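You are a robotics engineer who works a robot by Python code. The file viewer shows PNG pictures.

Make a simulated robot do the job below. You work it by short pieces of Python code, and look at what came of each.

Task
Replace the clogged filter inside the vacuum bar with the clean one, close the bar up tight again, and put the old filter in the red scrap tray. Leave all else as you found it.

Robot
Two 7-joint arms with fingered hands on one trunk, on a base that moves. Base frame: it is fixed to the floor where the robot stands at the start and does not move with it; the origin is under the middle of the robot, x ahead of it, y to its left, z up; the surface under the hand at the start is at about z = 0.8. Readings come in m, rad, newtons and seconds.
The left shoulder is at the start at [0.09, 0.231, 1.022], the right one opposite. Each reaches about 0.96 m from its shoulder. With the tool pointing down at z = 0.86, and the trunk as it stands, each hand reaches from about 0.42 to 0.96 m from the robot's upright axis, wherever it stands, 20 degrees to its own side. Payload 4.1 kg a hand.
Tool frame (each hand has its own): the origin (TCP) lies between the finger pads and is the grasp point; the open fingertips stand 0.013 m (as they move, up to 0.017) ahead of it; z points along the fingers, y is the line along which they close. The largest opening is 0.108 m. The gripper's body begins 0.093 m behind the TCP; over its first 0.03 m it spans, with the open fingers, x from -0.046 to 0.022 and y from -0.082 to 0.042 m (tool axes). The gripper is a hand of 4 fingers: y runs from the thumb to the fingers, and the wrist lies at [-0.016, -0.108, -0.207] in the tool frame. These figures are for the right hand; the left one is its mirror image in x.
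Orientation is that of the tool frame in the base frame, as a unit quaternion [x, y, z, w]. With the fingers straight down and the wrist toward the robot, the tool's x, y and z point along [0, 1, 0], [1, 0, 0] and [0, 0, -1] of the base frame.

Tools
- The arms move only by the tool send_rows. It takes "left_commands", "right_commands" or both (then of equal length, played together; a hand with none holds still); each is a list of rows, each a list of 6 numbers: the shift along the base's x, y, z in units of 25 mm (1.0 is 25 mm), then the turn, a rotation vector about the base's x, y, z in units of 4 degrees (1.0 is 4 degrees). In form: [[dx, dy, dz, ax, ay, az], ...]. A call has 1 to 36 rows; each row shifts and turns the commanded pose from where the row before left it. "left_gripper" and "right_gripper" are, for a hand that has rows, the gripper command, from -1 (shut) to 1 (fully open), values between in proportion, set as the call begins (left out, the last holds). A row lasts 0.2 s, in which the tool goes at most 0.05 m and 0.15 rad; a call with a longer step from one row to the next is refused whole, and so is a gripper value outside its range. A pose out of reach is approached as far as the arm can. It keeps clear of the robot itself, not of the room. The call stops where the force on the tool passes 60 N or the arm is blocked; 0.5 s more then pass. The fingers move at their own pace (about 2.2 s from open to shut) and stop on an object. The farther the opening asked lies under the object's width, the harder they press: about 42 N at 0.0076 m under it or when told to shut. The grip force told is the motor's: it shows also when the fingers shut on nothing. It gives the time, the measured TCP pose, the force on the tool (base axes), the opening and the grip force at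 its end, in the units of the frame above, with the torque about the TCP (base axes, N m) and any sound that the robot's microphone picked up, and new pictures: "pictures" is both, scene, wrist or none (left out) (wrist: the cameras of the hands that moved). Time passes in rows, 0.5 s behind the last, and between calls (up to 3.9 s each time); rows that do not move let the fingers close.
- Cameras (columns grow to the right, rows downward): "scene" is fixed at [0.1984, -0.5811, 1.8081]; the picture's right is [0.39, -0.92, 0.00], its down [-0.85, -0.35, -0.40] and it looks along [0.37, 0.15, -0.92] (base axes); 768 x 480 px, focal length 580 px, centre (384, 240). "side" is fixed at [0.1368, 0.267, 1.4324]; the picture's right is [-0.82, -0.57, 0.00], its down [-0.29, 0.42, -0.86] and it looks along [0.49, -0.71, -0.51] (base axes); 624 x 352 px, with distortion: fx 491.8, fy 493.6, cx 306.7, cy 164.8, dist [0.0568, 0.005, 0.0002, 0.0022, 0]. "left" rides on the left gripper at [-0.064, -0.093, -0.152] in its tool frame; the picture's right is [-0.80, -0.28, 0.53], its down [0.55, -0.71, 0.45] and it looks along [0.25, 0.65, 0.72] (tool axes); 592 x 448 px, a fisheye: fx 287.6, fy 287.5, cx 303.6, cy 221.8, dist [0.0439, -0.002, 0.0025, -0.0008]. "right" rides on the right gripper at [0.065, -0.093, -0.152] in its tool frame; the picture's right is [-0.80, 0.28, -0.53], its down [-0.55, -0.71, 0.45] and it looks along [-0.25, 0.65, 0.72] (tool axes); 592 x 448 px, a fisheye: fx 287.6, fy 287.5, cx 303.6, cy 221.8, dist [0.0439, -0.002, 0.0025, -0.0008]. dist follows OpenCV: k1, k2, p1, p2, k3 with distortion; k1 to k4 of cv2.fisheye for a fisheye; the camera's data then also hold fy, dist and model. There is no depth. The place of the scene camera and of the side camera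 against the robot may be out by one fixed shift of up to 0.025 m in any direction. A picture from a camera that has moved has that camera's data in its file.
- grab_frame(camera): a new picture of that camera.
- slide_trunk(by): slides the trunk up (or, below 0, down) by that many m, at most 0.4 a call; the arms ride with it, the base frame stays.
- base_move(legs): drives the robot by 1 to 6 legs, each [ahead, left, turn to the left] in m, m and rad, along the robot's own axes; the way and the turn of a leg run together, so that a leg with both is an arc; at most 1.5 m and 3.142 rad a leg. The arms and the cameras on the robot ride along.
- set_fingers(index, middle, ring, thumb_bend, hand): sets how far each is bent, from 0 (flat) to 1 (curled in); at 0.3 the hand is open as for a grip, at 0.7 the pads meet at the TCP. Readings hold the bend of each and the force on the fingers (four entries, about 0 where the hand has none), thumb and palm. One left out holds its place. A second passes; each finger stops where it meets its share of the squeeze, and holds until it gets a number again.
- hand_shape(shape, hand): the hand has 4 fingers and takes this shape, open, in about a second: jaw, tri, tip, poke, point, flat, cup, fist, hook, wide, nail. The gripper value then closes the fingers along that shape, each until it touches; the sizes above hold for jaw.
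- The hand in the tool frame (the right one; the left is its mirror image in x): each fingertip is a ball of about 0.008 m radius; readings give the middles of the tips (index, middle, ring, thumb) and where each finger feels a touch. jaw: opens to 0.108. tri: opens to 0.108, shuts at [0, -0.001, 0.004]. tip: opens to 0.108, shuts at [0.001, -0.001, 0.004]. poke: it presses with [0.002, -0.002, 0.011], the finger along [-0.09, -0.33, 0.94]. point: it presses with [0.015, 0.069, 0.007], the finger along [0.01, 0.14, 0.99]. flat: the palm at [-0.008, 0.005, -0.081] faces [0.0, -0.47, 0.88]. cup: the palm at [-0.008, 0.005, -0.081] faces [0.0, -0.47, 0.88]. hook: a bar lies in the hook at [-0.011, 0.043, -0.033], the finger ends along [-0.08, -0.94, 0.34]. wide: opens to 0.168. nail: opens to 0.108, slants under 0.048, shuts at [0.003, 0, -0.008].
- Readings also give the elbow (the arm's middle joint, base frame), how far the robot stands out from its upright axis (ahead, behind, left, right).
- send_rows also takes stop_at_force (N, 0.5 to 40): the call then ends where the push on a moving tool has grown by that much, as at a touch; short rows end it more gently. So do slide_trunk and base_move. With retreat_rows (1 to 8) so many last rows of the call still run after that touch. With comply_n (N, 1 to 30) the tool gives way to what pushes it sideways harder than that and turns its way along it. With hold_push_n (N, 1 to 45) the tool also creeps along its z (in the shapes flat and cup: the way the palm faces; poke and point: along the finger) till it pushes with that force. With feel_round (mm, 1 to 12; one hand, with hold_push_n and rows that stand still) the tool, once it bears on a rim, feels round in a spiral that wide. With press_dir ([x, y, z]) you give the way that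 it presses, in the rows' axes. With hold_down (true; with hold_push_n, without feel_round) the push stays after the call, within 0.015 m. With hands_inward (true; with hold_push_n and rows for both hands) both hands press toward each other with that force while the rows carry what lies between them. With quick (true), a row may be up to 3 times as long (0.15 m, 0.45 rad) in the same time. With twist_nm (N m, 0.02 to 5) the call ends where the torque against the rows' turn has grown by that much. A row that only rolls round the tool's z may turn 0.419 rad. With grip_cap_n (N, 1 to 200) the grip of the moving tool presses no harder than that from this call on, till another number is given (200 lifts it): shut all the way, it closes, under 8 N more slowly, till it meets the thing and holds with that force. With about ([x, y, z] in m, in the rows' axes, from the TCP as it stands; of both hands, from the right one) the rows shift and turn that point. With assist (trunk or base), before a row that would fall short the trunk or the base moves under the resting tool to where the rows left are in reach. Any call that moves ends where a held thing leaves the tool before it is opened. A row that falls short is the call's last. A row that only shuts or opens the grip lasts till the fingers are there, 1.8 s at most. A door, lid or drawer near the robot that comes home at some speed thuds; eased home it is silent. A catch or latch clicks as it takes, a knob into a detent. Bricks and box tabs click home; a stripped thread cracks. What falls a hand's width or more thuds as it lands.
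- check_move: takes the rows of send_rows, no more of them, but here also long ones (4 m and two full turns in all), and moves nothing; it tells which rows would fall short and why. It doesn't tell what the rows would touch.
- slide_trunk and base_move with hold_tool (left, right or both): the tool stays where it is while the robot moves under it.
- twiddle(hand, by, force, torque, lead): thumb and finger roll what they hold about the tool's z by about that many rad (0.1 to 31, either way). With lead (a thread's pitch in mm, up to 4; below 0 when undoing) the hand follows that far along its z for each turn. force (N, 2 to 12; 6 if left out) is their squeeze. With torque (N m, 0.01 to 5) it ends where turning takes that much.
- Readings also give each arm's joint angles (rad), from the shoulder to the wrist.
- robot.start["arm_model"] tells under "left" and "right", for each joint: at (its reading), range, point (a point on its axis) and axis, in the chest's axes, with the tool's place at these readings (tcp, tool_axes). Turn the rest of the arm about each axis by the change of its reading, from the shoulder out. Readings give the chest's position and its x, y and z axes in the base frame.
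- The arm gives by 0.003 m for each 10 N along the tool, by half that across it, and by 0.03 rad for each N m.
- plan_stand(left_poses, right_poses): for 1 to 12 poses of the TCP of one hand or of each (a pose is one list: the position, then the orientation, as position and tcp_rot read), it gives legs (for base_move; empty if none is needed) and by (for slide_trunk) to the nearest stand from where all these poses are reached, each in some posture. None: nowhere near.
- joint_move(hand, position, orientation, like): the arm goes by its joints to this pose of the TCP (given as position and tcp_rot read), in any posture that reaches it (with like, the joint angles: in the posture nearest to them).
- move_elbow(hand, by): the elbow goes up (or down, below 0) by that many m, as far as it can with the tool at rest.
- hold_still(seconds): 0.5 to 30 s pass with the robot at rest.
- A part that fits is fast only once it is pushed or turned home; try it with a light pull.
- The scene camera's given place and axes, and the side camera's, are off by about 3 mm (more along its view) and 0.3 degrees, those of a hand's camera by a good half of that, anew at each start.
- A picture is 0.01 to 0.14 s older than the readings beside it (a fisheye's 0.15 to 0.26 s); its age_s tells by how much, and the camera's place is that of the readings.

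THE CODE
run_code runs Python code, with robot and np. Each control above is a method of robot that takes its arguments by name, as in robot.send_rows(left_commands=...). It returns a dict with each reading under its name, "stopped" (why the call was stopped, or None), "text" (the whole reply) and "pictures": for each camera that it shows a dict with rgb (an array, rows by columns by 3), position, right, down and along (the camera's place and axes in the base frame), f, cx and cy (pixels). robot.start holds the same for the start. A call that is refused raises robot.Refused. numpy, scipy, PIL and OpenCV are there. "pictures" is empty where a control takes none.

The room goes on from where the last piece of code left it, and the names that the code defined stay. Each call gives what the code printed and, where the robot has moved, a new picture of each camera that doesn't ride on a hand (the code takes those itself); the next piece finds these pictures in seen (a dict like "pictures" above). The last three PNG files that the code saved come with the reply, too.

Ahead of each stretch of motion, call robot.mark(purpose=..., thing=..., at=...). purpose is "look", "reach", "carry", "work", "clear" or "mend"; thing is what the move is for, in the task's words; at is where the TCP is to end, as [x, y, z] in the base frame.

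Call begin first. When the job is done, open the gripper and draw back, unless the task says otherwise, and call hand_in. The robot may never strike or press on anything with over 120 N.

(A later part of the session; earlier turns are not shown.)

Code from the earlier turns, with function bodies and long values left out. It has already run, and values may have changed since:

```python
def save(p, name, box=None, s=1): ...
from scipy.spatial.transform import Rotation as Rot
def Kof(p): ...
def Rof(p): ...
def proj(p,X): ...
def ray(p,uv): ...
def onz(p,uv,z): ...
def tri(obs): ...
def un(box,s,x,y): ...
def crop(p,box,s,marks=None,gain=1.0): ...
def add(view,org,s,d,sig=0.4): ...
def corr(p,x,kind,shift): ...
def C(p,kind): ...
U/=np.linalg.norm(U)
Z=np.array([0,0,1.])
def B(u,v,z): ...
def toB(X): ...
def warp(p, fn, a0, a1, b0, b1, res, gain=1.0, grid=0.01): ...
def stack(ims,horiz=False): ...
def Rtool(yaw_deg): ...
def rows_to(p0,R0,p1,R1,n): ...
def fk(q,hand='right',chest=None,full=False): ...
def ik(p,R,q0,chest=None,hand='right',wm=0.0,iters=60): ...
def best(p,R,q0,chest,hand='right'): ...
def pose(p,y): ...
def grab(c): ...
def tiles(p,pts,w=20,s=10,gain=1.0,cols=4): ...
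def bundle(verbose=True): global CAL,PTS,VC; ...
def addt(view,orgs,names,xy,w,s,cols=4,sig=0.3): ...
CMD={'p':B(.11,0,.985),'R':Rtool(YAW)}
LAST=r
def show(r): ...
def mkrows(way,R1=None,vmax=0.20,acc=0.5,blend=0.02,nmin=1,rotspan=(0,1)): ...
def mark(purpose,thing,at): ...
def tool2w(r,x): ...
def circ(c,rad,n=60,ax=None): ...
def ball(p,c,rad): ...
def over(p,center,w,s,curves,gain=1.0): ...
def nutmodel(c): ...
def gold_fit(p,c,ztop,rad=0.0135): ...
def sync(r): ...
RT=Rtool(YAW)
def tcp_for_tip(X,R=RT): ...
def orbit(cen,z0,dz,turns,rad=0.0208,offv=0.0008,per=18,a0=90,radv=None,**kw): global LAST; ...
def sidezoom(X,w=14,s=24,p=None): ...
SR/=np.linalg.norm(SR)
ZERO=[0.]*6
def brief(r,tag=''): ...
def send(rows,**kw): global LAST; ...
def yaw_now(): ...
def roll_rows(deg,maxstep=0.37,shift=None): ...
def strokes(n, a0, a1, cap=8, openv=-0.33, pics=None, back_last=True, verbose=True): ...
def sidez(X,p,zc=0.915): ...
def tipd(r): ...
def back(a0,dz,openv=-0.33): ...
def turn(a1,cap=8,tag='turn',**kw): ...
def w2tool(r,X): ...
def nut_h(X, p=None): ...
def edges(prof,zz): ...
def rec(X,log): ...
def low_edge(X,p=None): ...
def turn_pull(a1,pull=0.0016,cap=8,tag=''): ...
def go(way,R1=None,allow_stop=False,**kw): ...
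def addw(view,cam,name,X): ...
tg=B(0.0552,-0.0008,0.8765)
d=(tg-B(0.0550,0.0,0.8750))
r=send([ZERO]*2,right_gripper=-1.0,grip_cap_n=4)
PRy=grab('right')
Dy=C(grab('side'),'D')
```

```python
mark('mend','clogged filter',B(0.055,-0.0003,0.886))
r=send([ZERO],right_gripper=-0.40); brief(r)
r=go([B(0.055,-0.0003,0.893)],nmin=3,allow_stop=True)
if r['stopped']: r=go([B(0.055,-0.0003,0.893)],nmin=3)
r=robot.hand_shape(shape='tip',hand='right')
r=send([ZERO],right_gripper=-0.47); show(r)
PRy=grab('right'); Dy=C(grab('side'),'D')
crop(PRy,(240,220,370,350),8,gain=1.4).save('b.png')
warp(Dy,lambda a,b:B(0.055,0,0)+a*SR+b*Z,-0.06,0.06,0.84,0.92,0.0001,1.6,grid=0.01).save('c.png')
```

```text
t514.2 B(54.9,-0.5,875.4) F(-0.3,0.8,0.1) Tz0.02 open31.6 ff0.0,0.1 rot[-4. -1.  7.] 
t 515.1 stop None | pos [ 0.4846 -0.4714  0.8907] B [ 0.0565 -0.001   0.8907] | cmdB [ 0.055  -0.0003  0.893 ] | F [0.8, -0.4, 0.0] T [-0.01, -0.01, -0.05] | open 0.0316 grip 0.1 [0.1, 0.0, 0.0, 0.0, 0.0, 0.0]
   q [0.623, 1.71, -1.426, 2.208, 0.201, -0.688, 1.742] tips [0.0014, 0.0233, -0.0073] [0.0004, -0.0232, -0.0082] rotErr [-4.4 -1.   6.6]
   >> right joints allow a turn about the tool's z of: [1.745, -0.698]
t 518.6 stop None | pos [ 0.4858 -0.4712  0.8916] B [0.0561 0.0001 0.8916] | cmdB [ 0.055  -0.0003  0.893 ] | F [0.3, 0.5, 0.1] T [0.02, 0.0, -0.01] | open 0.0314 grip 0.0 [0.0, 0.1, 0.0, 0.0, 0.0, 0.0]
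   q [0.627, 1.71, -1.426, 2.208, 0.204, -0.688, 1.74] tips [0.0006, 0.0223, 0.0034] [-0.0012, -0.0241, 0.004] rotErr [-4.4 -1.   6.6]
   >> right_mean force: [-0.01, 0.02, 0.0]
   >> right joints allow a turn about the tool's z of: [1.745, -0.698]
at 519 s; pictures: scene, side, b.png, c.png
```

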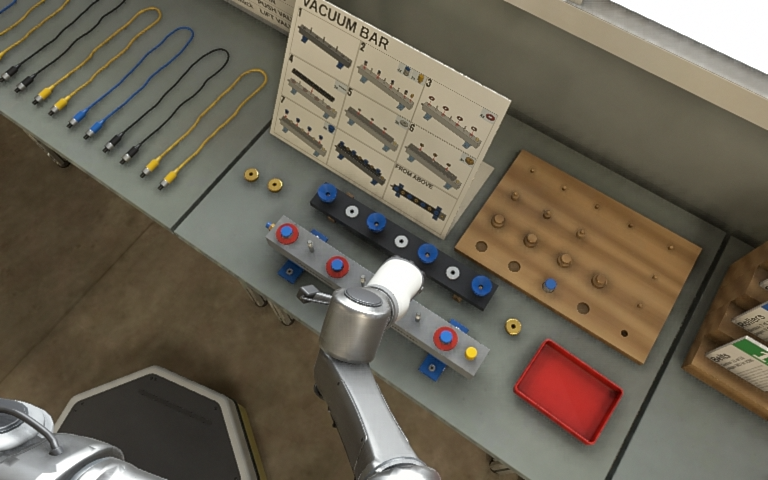

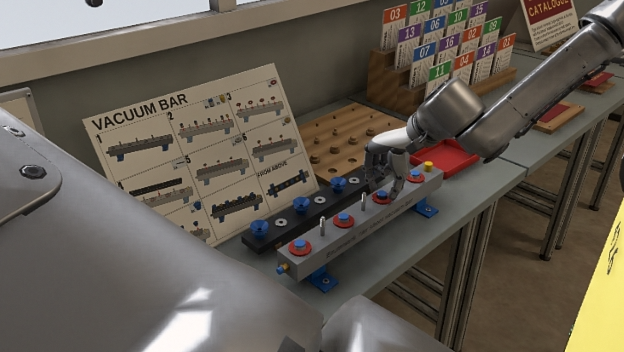

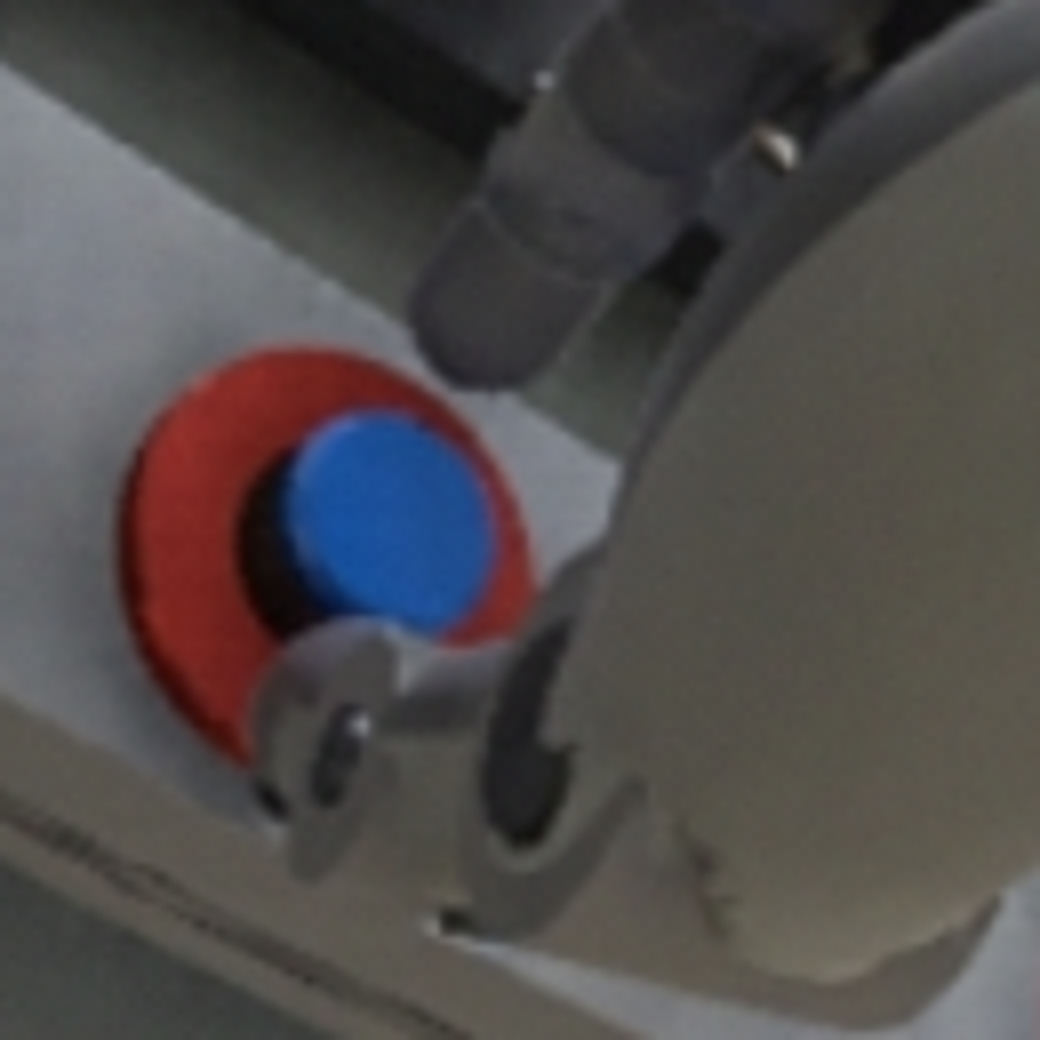

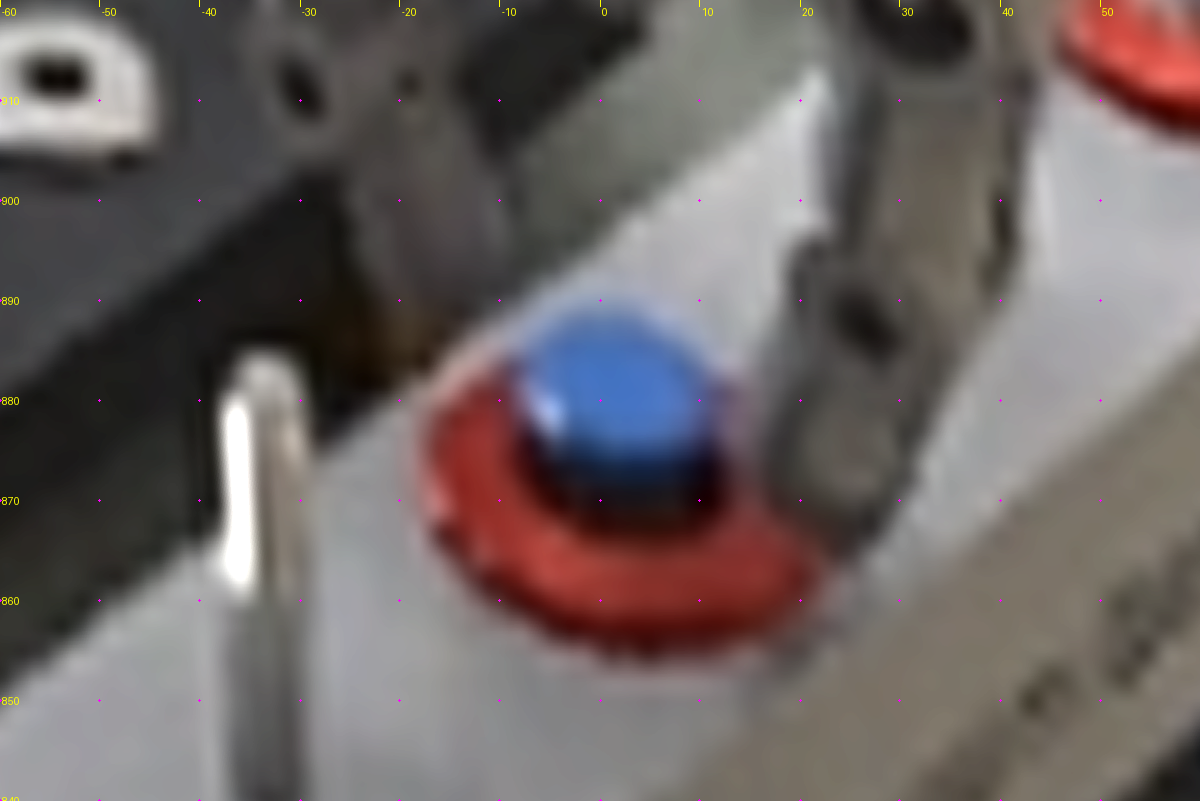

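```python
Ry=C(PRy,'R'); X=onz(Ry,un((240,220),8,390,522),0.8835); print('tool',w2tool(LAST,X))
dd=X-np.array(LAST['right_position']); dd[2]=0
r=send([ZERO],right_gripper=-0.68); brief(r); print(r['right_fingertips'][0],r['right_fingertips'][3])
mark('reach','clogged filter',B(0.055,-0.0003,0.886))
r=go([CMD['p']+0.6*dd+[0,0,-0.0045]],nmin=2)
r=send([ZERO]*6,hold_push_n=1.5); show(r); CMD['p']=np.array(r['right_position'])
```

```text
tool [ 0.0014 -0.0018  0.0081]
 t519.7 B(56.1,0.1,891.6) F(-0.5,-0.4,-0.3) Tz-0.01 open22.4 ff0.2,0.1 rot[-4. -1.  7.] 
[0.001, 0.0154, 0.0029] [-0.0005, -0.015, 0.0021]
t 520.6 stop None | pos [ 0.4862 -0.47    0.8914] B [0.0548 0.0003 0.8914] | cmdB [ 0.0542 -0.0014  0.8885] | F [0.3, -1.1, 6.4] T [-0.01, -0.01, 0.02] | open 0.0184 grip 4.1 [4.1, 0.0, 0.1, 0.0, 2.6, 0.1]
   q [0.621, 1.707, -1.424, 2.206, 0.194, -0.691, 1.745] tips [0.0011, 0.0137, 0.0031] [-0.0001, -0.0125, 0.0013] rotErr [-6.2 -5.1  6.6]
   >> right_touch: [[-0.0008, 0.0103, 0.0077], -, -, [0.0002, -0.0083, 0.007]]
   >> right joints allow a turn about the tool's z of: [1.745, -0.698]
t 522.3 stop None | pos [ 0.4846 -0.4707  0.8925] B [ 0.0559 -0.0012  0.8925] | cmdB [ 0.0542 -0.0014  0.8885] | F [-0.1, 0.1, 2.4] T [0.01, -0.02, -0.03] | open 0.0151 grip 0.6 [1.6, 0.1, 0.0, 0.0, 0.5, 0.0]
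   q [0.623, 1.71, -1.424, 2.21, 0.201, -0.689, 1.742] tips [0.0006, 0.0149, 0.0038] [0.0004, -0.0143, 0.0029] rotErr [-4.4 -1.   6.6]
   >> right_mean force: [0.58, -0.33, 2.52]
   >> right_touch: [[-0.0003, 0.0102, 0.0081], -, -, [-0.0006, -0.0085, 0.0082]]
   >> right joints allow a turn about the tool's z of: [1.745, -0.698]
at 522 s; pictures: scene, side
```

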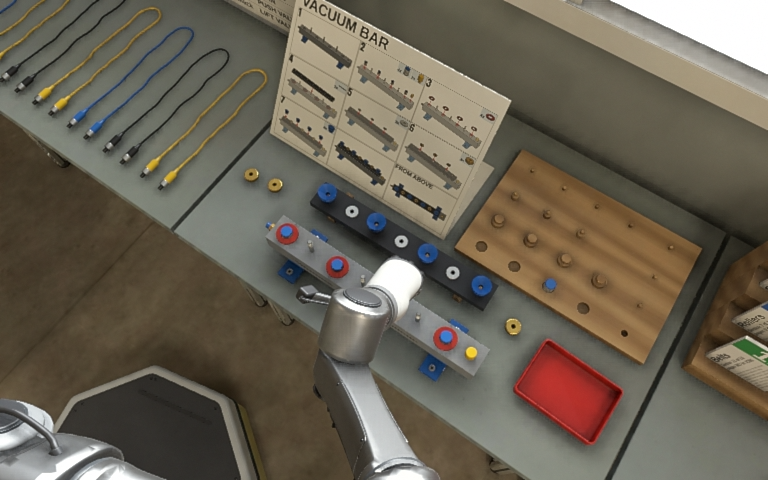

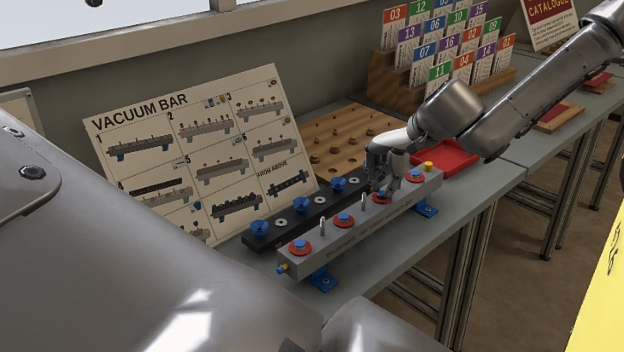

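```python
r=send([ZERO]*2,right_gripper=-0.52); brief(r); print(r['right_fingertips'][0],r['right_fingertips'][3])
r=go([CMD['p']+[0,0,-0.004]],nmin=3,allow_stop=True)
r=send([ZERO]*5,hold_push_n=1.5); show(r); CMD['p']=np.array(r['right_position'])
```

```text
t524.0 B(56.3,-1.3,891.4) F(0.3,-0.5,-0.6) Tz-0.01 open27.2 ff0.0,0.0 rot[-4. -1.  7.] 
[-0.0002, 0.021, 0.0037] [-0.0004, -0.0209, 0.0038]
t 524.9 stop None | pos [ 0.4839 -0.4708  0.8868] B [ 0.0561 -0.0018  0.8868] | cmdB [ 0.0559 -0.0012  0.8885] | F [-0.5, 0.7, 0.8] T [-0.01, -0.04, 0.04] | open 0.0273 grip 0.0 [0.1, 0.0, 0.0, 0.0, 0.0, 0.1]
   q [0.613, 1.702, -1.424, 2.201, 0.187, -0.689, 1.751] tips [-0.0002, 0.021, 0.0037] [-0.0004, -0.0209, 0.0038] rotErr [-4.4 -1.   6.6]
   >> right joints allow a turn about the tool's z of: [1.745, -0.698]
t 526.0 stop None | pos [ 0.485  -0.4708  0.8858] B [ 0.0559 -0.0007  0.8858] | cmdB [ 0.0559 -0.0012  0.8885] | F [-0.1, 0.5, 2.3] T [0.0, -0.06, -0.01] | open 0.0275 grip 0.0 [1.6, 0.1, 0.1, 0.0, 0.1, 0.0]
   q [0.611, 1.698, -1.422, 2.197, 0.183, -0.688, 1.752] tips [0.0002, 0.0196, 0.0044] [-0.0004, -0.0209, 0.0038] rotErr [-3.1 -2.5  6.6]
   >> right_mean force: [0.1, -0.03, 0.54]
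   >> right_touch: [[0.0006, 0.0193, 0.0115], -, -, -]
   >> right joints allow a turn about the tool's z of: [1.745, -0.698]
at 526 s; pictures: scene, side
```

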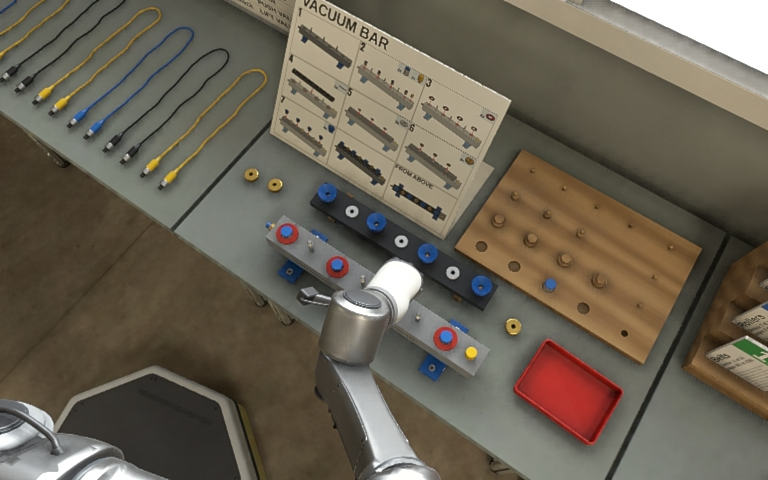

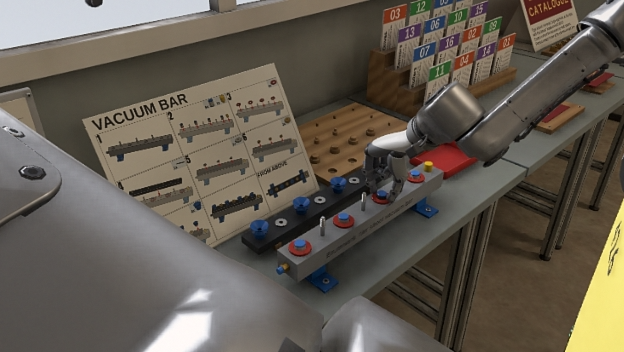

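```python
r=send([ZERO]*3,right_gripper=-1.0,grip_cap_n=8); show(r)
PRy=grab('right'); Dy=C(grab('side'),'D')
crop(PRy,(240,220,370,350),8,gain=1.4).save('b.png')
warp(Dy,lambda a,b:B(0.055,0,0)+a*SR+b*Z,-0.06,0.06,0.84,0.92,0.0001,1.6,grid=0.01).save('c.png')
```

```text
t 527.1 stop None | pos [ 0.486  -0.4706  0.8857] B [0.0555 0.0002 0.8857] | cmdB [ 0.0559 -0.0007  0.8858] | F [1.9, -2.2, 3.8] T [-0.02, -0.02, -0.02] | open 0.0174 grip 8.1 [9.2, 0.1, 0.0, 0.1, 5.5, 0.0]
   q [0.611, 1.698, -1.422, 2.197, 0.182, -0.689, 1.754] tips [-0.0001, 0.017, 0.0043] [-0.001, -0.0175, 0.0031] rotErr [-6.2 -5.1  6.6]
   >> right_mean force: [0.84, -0.25, 3.5]
   >> right_touch: [[-0.0024, 0.0173, 0.0118], -, -, [-0.0051, -0.0194, 0.0124]]
   >> right joints allow a turn about the tool's z of: [1.745, -0.698]
at 527 s; pictures: scene, side, b.png, c.png
```

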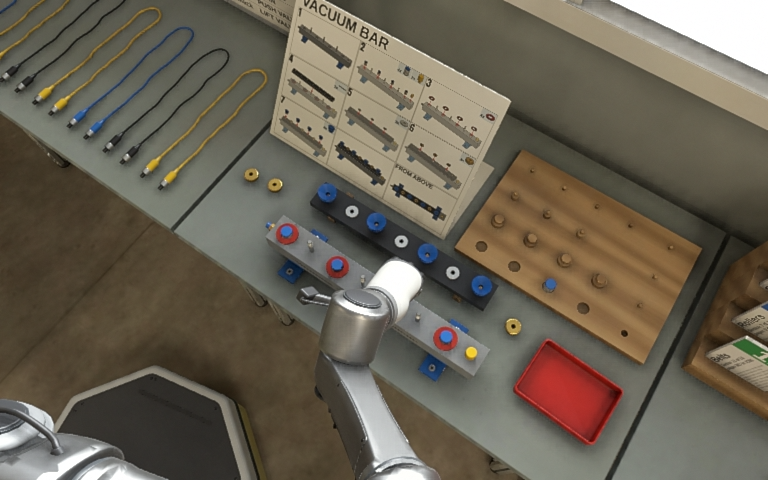

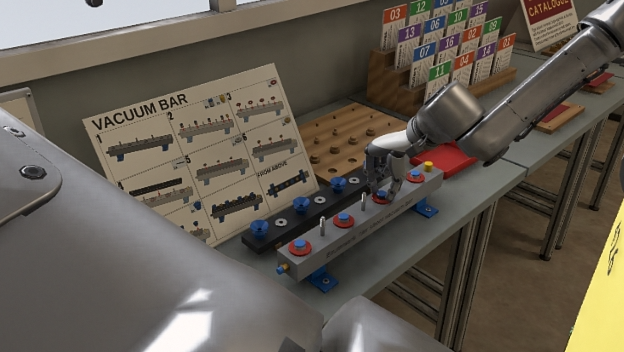

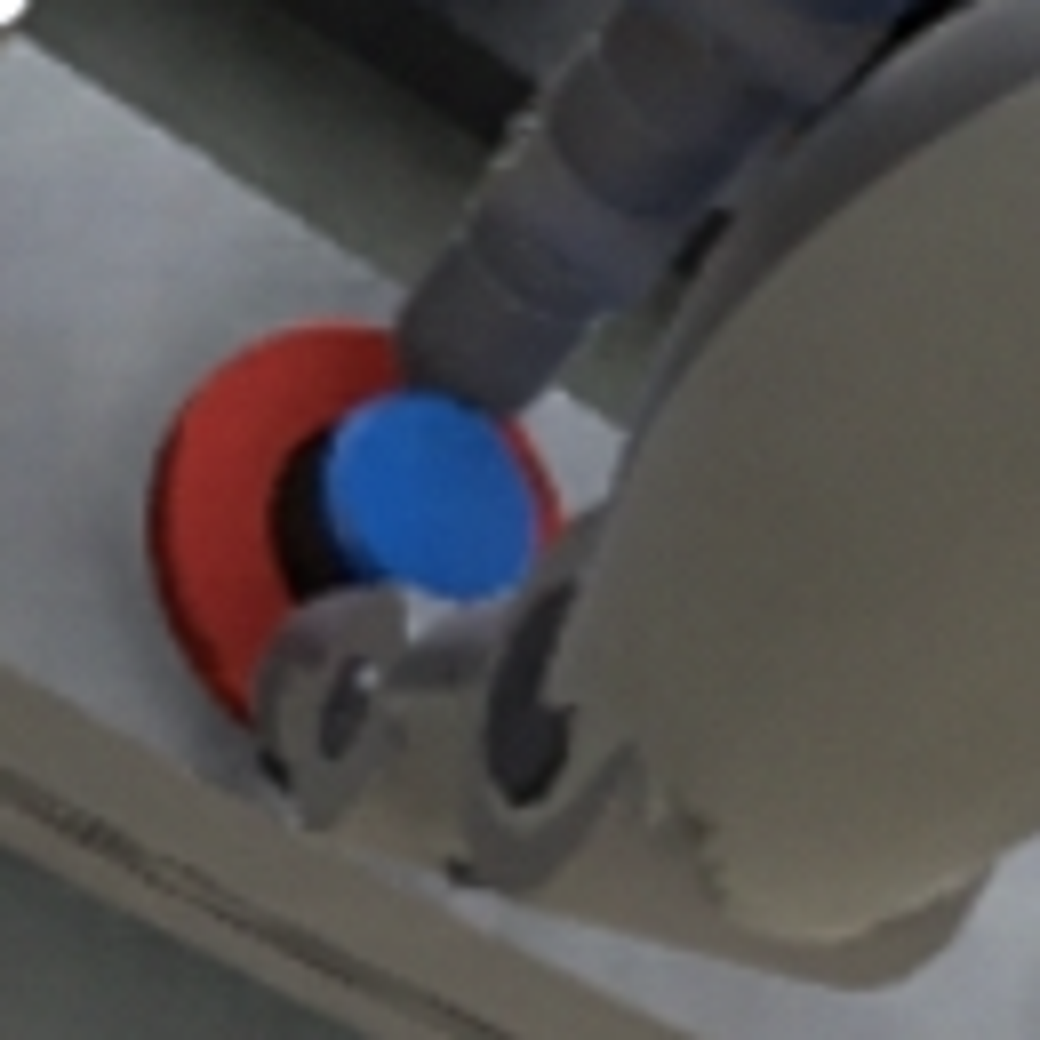

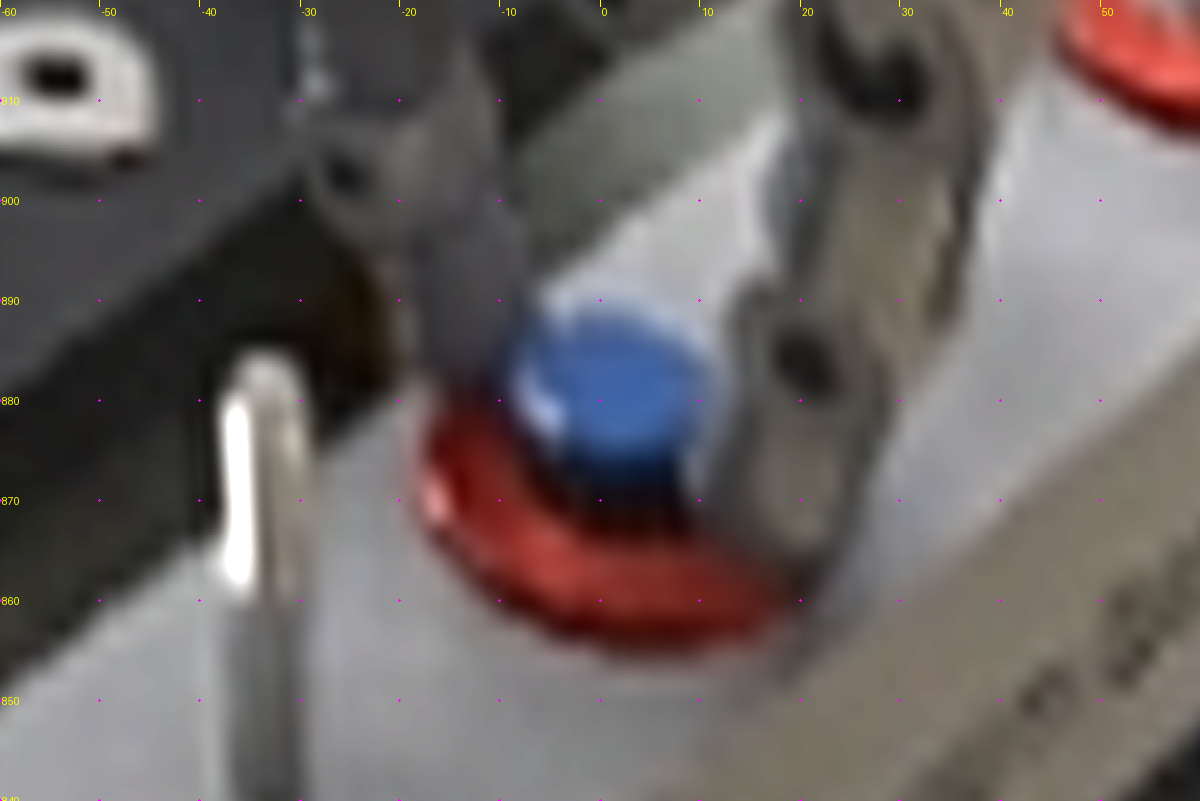

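```python
r=send([[0,0,0.024,0,0,0]]*2+[ZERO]*2); show(r)
PRy=grab('right'); Dy=C(grab('side'),'D')
crop(PRy,(240,220,370,350),8,gain=1.4).save('b.png')
warp(Dy,lambda a,b:B(0.055,0,0)+a*SR+b*Z,-0.06,0.06,0.84,0.92,0.0001,1.6,grid=0.01).save('c.png')
```

```text
t 528.3 stop None | pos [ 0.485  -0.4711  0.8861] B [ 0.0562 -0.0007  0.8861] | cmdB [ 0.0559 -0.0007  0.887 ] | F [1.0, -1.0, 2.7] T [-0.02, -0.05, 0.0] | open 0.0145 grip 8.1 [10.8, 0.0, 0.0, 0.0, 8.0, 0.0]
   q [0.611, 1.7, -1.422, 2.199, 0.185, -0.691, 1.751] tips [-0.0001, 0.017, 0.0043] [-0.001, -0.0175, 0.0031] rotErr [-5.9 -2.2  6.6]
   >> right_mean force: [0.86, -1.41, 3.63]
   >> right_touch: [[-0.0045, 0.0177, 0.0117], -, -, [-0.0049, -0.019, 0.0118]]
   >> right joints allow a turn about the tool's z of: [1.745, -0.698]
at 528 s; pictures: scene, side, b.png, c.png
```

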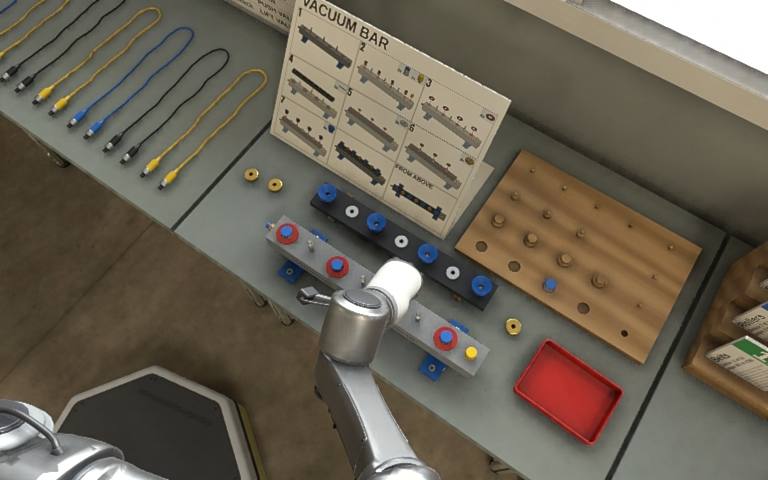

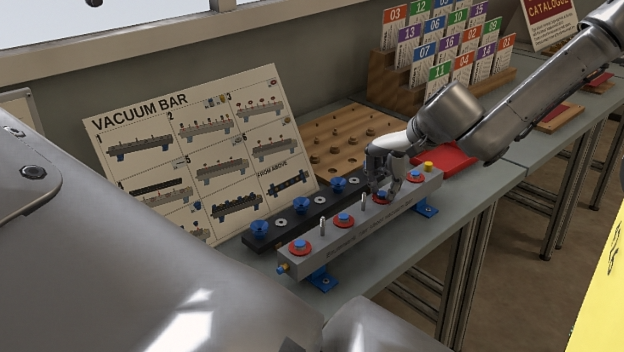

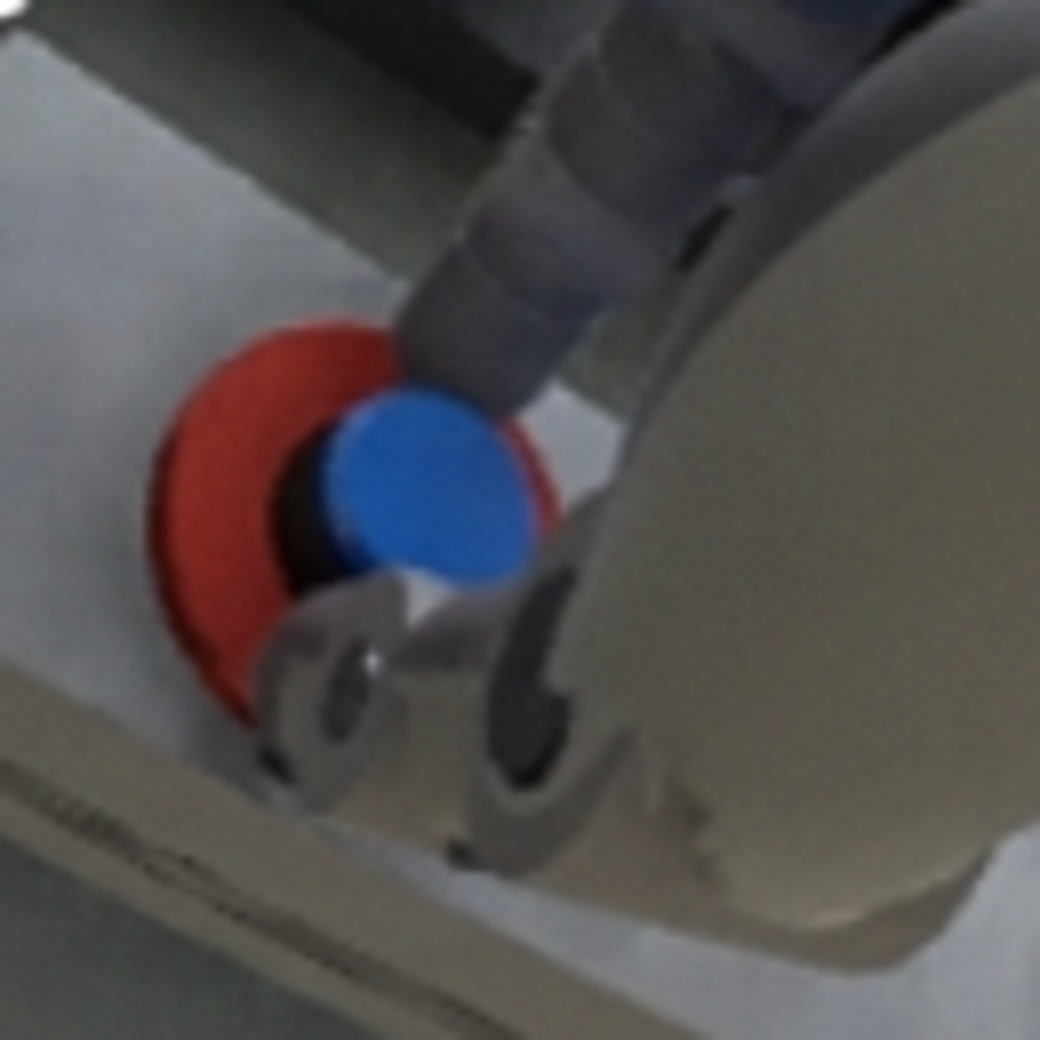

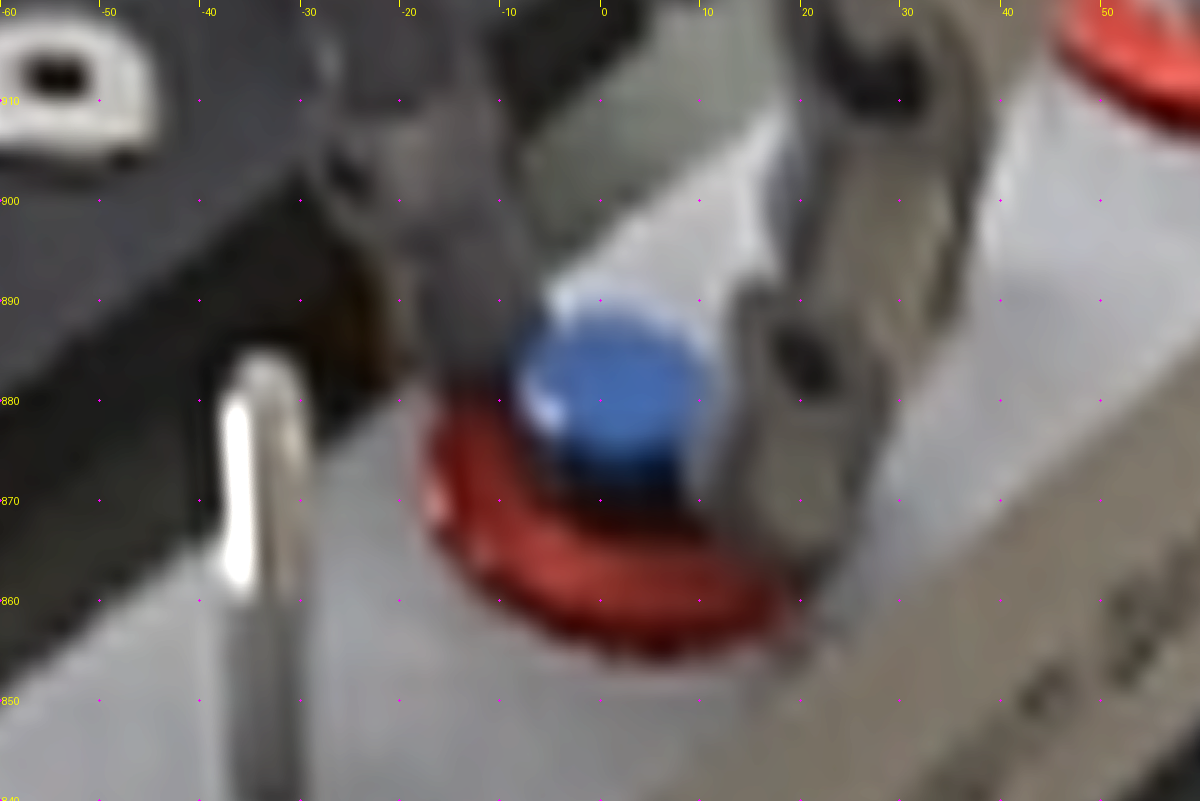

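```python
mark('mend','clogged filter',CMD['p']+[0,0,0.001])
r=send([ZERO],right_gripper=-0.53); brief(r); print(r.get('right_touch'))
r=send([[0,0,0.022,0,0,0]]*2); brief(r); print(r['right_fingertips'][0],r['right_fingertips'][3],r.get('right_touch'))
r=send([ZERO]*2,right_gripper=-1.0,grip_cap_n=5); show(r)
PRy=grab('right'); Dy=C(grab('side'),'D')
crop(PRy,(240,220,370,350),8,gain=1.4).save('b.png')
warp(Dy,lambda a,b:B(0.055,0,0)+a*SR+b*Z,-0.06,0.06,0.84,0.92,0.0001,1.6,grid=0.01).save('c.png')
```

```text
t529.6 B(55.9,-1.9,887.1) F(-0.5,-0.1,-0.3) Tz0.00 open27.1 ff0.4,0.0 rot[-4. -1.  7.] 
None
 t530.4 B(55.4,-1.9,887.3) F(0.2,-0.2,-0.6) Tz-0.03 open25.3 ff0.0,0.0 rot[-4. -1.  7.] 
[-0.0007, 0.0204, 0.0043] [-0.0011, -0.0212, 0.0029] None
t 531.9 stop None | pos [ 0.4852 -0.4702  0.887 ] B [ 0.0552 -0.0007  0.887 ] | cmdB [ 0.0559 -0.0007  0.8881] | F [2.0, -2.0, 1.3] T [0.0, -0.06, -0.01] | open 0.0152 grip 5.1 [5.8, 0.0, 0.0, 0.0, 3.6, 0.0]
   q [0.611, 1.703, -1.421, 2.204, 0.187, -0.691, 1.749] tips [0.0002, 0.0171, 0.005] [0.0005, -0.0178, 0.0023] rotErr [-4.4 -1.   6.6]
   >> right_mean force: [1.65, -0.76, 0.97]
   >> right_touch: [[-0.004, 0.0173, 0.0108], -, -, [-0.0003, -0.0151, 0.0091]]
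   >> right joints allow a turn about the tool's z of: [1.745, -0.698]
at 532 s; pictures: scene, side, b.png, c.png
```

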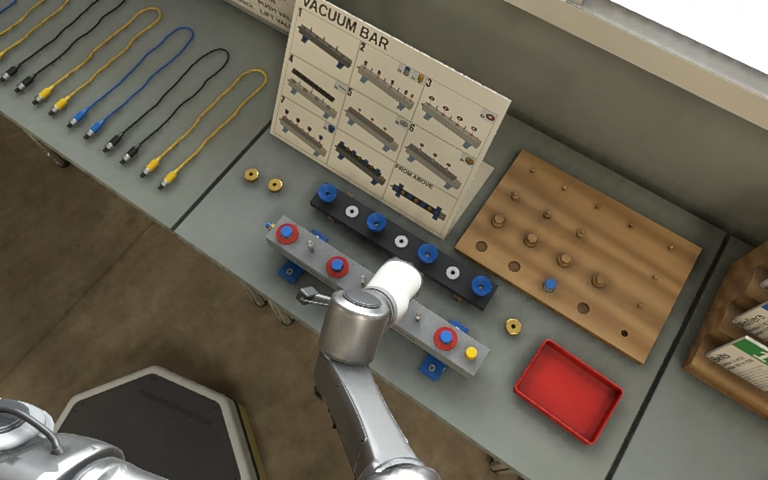

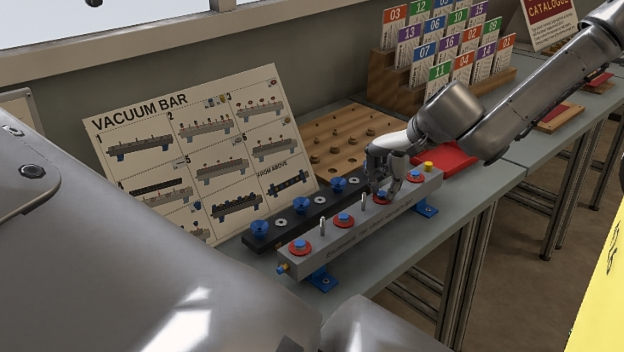

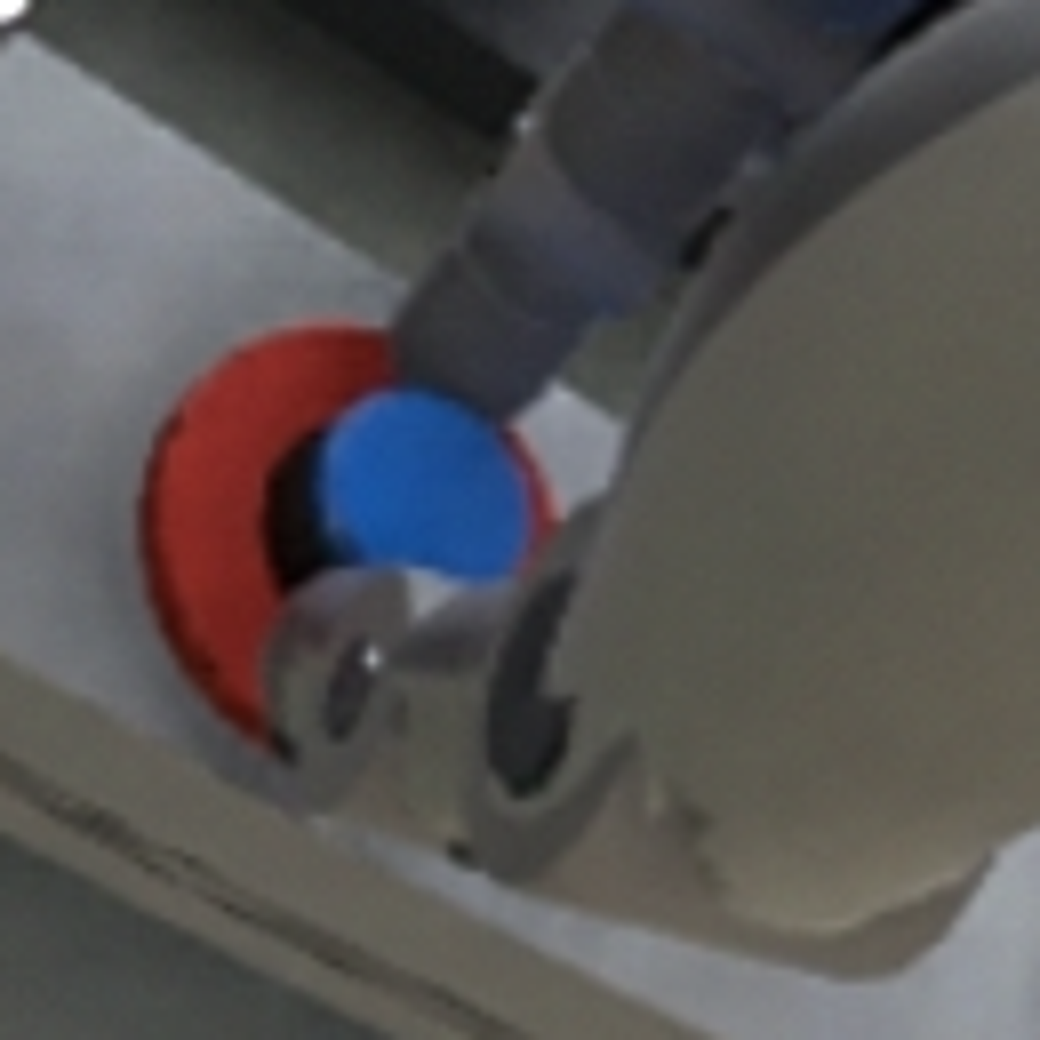

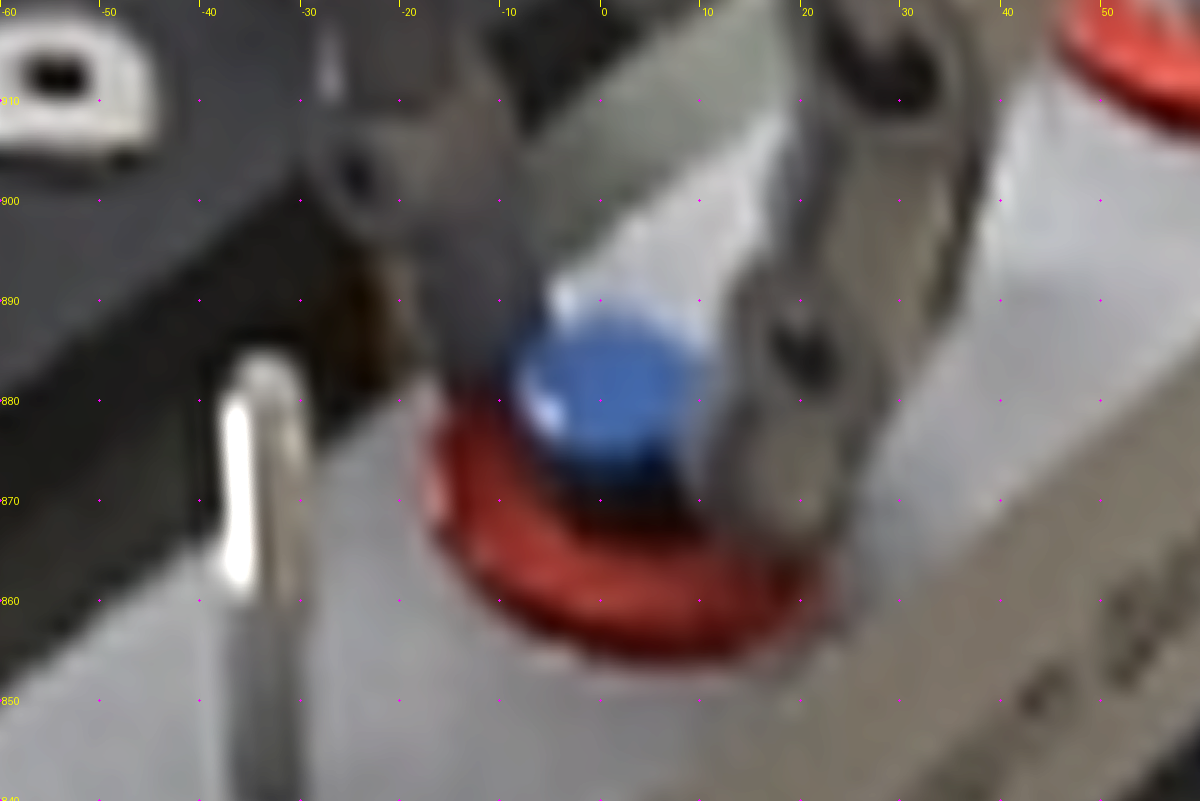

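```python
r=send([ZERO],right_gripper=-0.53); brief(r)
RTt=Rot.from_rotvec(U*np.radians(3))*RT
r=go([CMD['p']+[0,0,0.0013]],RTt,nmin=2,allow_stop=True); 
r=send([ZERO]*2,right_gripper=-1.0,grip_cap_n=6); show(r)
PRy=grab('right'); Dy=C(grab('side'),'D')
crop(PRy,(240,220,370,350),8,gain=1.4).save('b.png')
warp(Dy,lambda a,b:B(0.055,0,0)+a*SR+b*Z,-0.06,0.06,0.84,0.92,0.0001,1.6,grid=0.01).save('c.png')
```

```text
t533.0 B(56.2,-1.5,886.1) F(0.4,-0.6,0.0) Tz0.01 open26.0 ff0.0,0.1 rot[-4. -1.  7.] 
t 533.9 stop None | pos [ 0.485  -0.4701  0.8884] B [ 0.0552 -0.0009  0.8884] | cmdB [ 0.0559 -0.0007  0.8894] | F [0.3, 0.6, -0.2] T [-0.02, -0.02, -0.03] | open 0.026 grip 0.1 [0.0, 0.1, 0.0, 0.1, 0.1, 0.0]
   q [0.56, 1.707, -1.4, 2.201, 0.059, -0.693, 1.843] tips [-0.0001, 0.0214, 0.0038] [-0.0012, -0.021, 0.0031] rotErr [ 0.6 -3.2  5. ]
   >> right joints allow a turn about the tool's z of: [1.745, -6.283]
t 535.4 stop None | pos [ 0.4853 -0.4706  0.8895] B [ 0.0556 -0.0005  0.8895] | cmdB [ 0.0559 -0.0007  0.8894] | F [0.7, -0.6, 1.7] T [0.0, -0.04, 0.03] | open 0.0157 grip 5.8 [5.5, 0.0, 0.0, 0.0, 4.6, 0.0]
   q [0.562, 1.705, -1.4, 2.201, 0.063, -0.691, 1.841] tips [0.0001, 0.0142, 0.0036] [0.0004, -0.0163, 0.0034] rotErr [ 0.6 -3.2  5. ]
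   >> right_mean force: [0.47, 0.02, 0.7]
   >> right_touch: [[0.0014, 0.0095, 0.0053], -, -, [0.0005, -0.0103, 0.0055]]
   >> right joints allow a turn about the tool's z of: [1.745, -6.283]
at 535 s; pictures: scene, side, b.png, c.png
```

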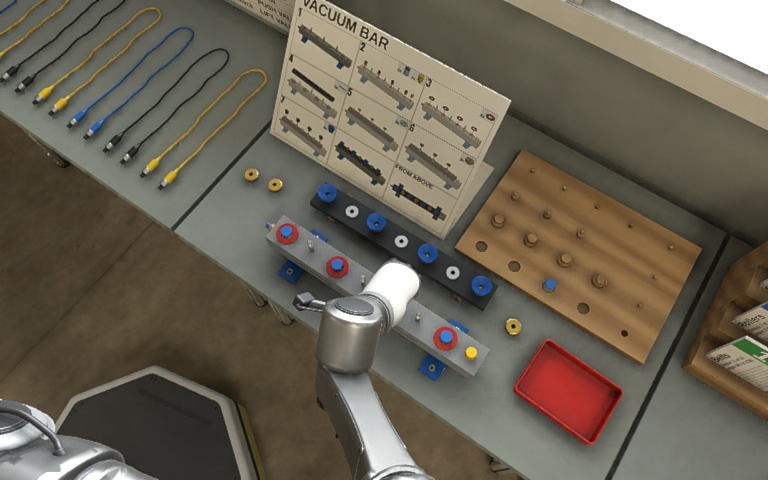

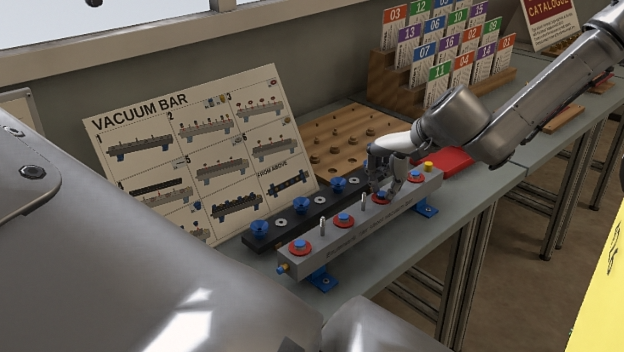

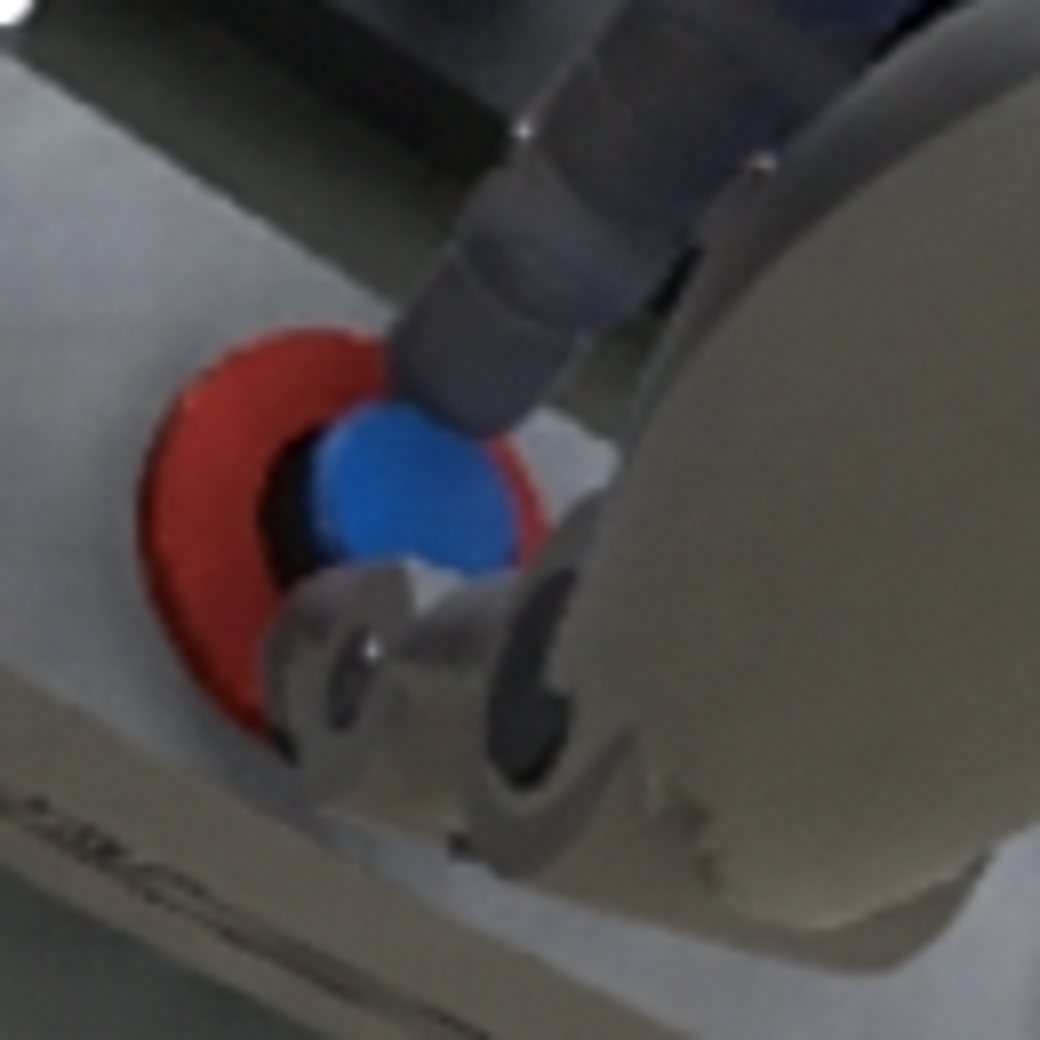

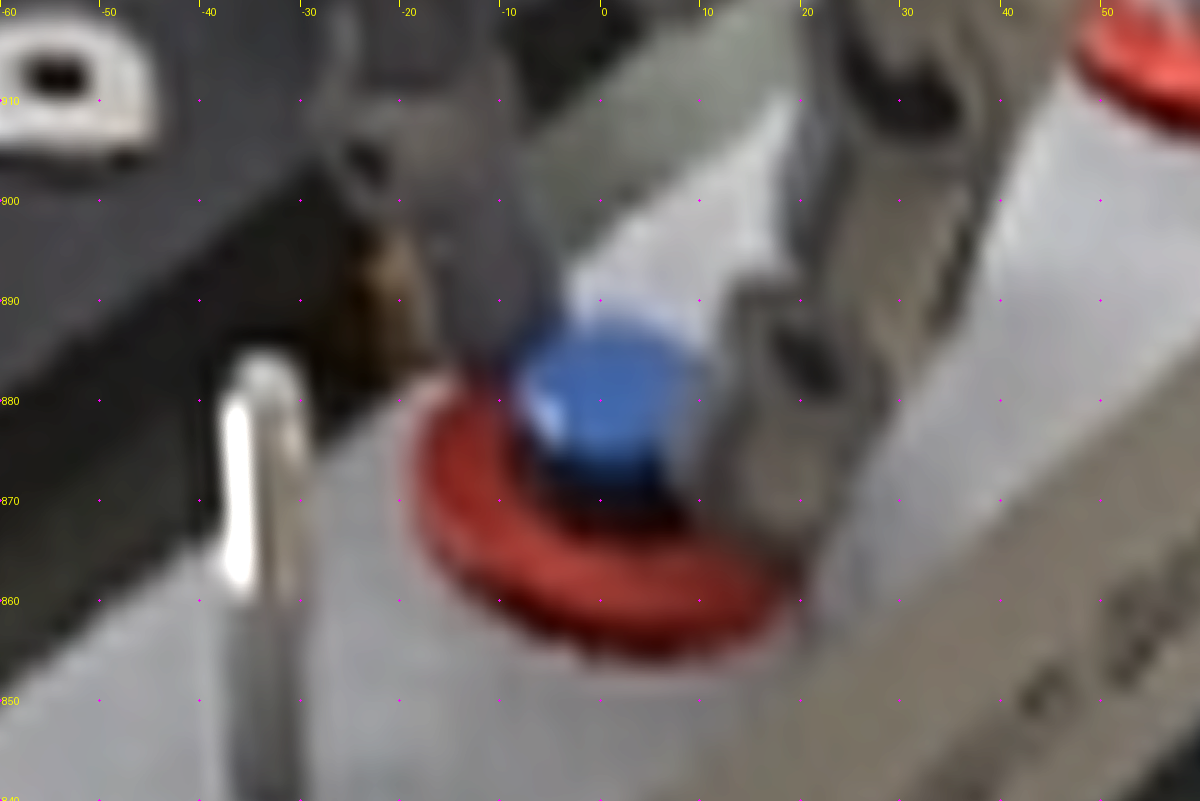

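```python
TRAY=B(0.375,0.05,0.835)
mark('carry','clogged filter',TRAY)
r=go([CMD['p']+[0,0,0.012]],vmax=0.012,stop_at_force=6)
PRy=grab('right'); Dy=C(grab('side'),'D')
crop(PRy,(240,220,370,350),8,gain=1.4).save('b.png')
warp(Dy,lambda a,b:B(0.055,0,0)+a*SR+b*Z,-0.06,0.06,0.84,0.92,0.0001,1.6,grid=0.01).save('c.png')
```

```text
t 537.5 stop None | pos [ 0.4863 -0.4712  0.9005] B [0.056  0.0006 0.9005] | cmdB [ 0.0559 -0.0007  0.9014] | F [-0.1, 0.7, -0.3] T [-0.02, 0.0, -0.01] | open 0.0147 grip 6.0 [4.5, 0.0, 0.1, 0.0, 4.5, 0.1]
   q [0.572, 1.728, -1.395, 2.218, 0.091, -0.688, 1.824] tips [0.0001, 0.0142, 0.0036] [0.0004, -0.0163, 0.0034] rotErr [ 0.6 -3.2  5. ]
   >> right_touch: [[0.0007, 0.0099, 0.0052], -, -, [-0.0018, -0.0099, 0.007]]
   >> right joints allow a turn about the tool's z of: [1.745, -6.283]
at 538 s; pictures: scene, side, b.png, c.png
```

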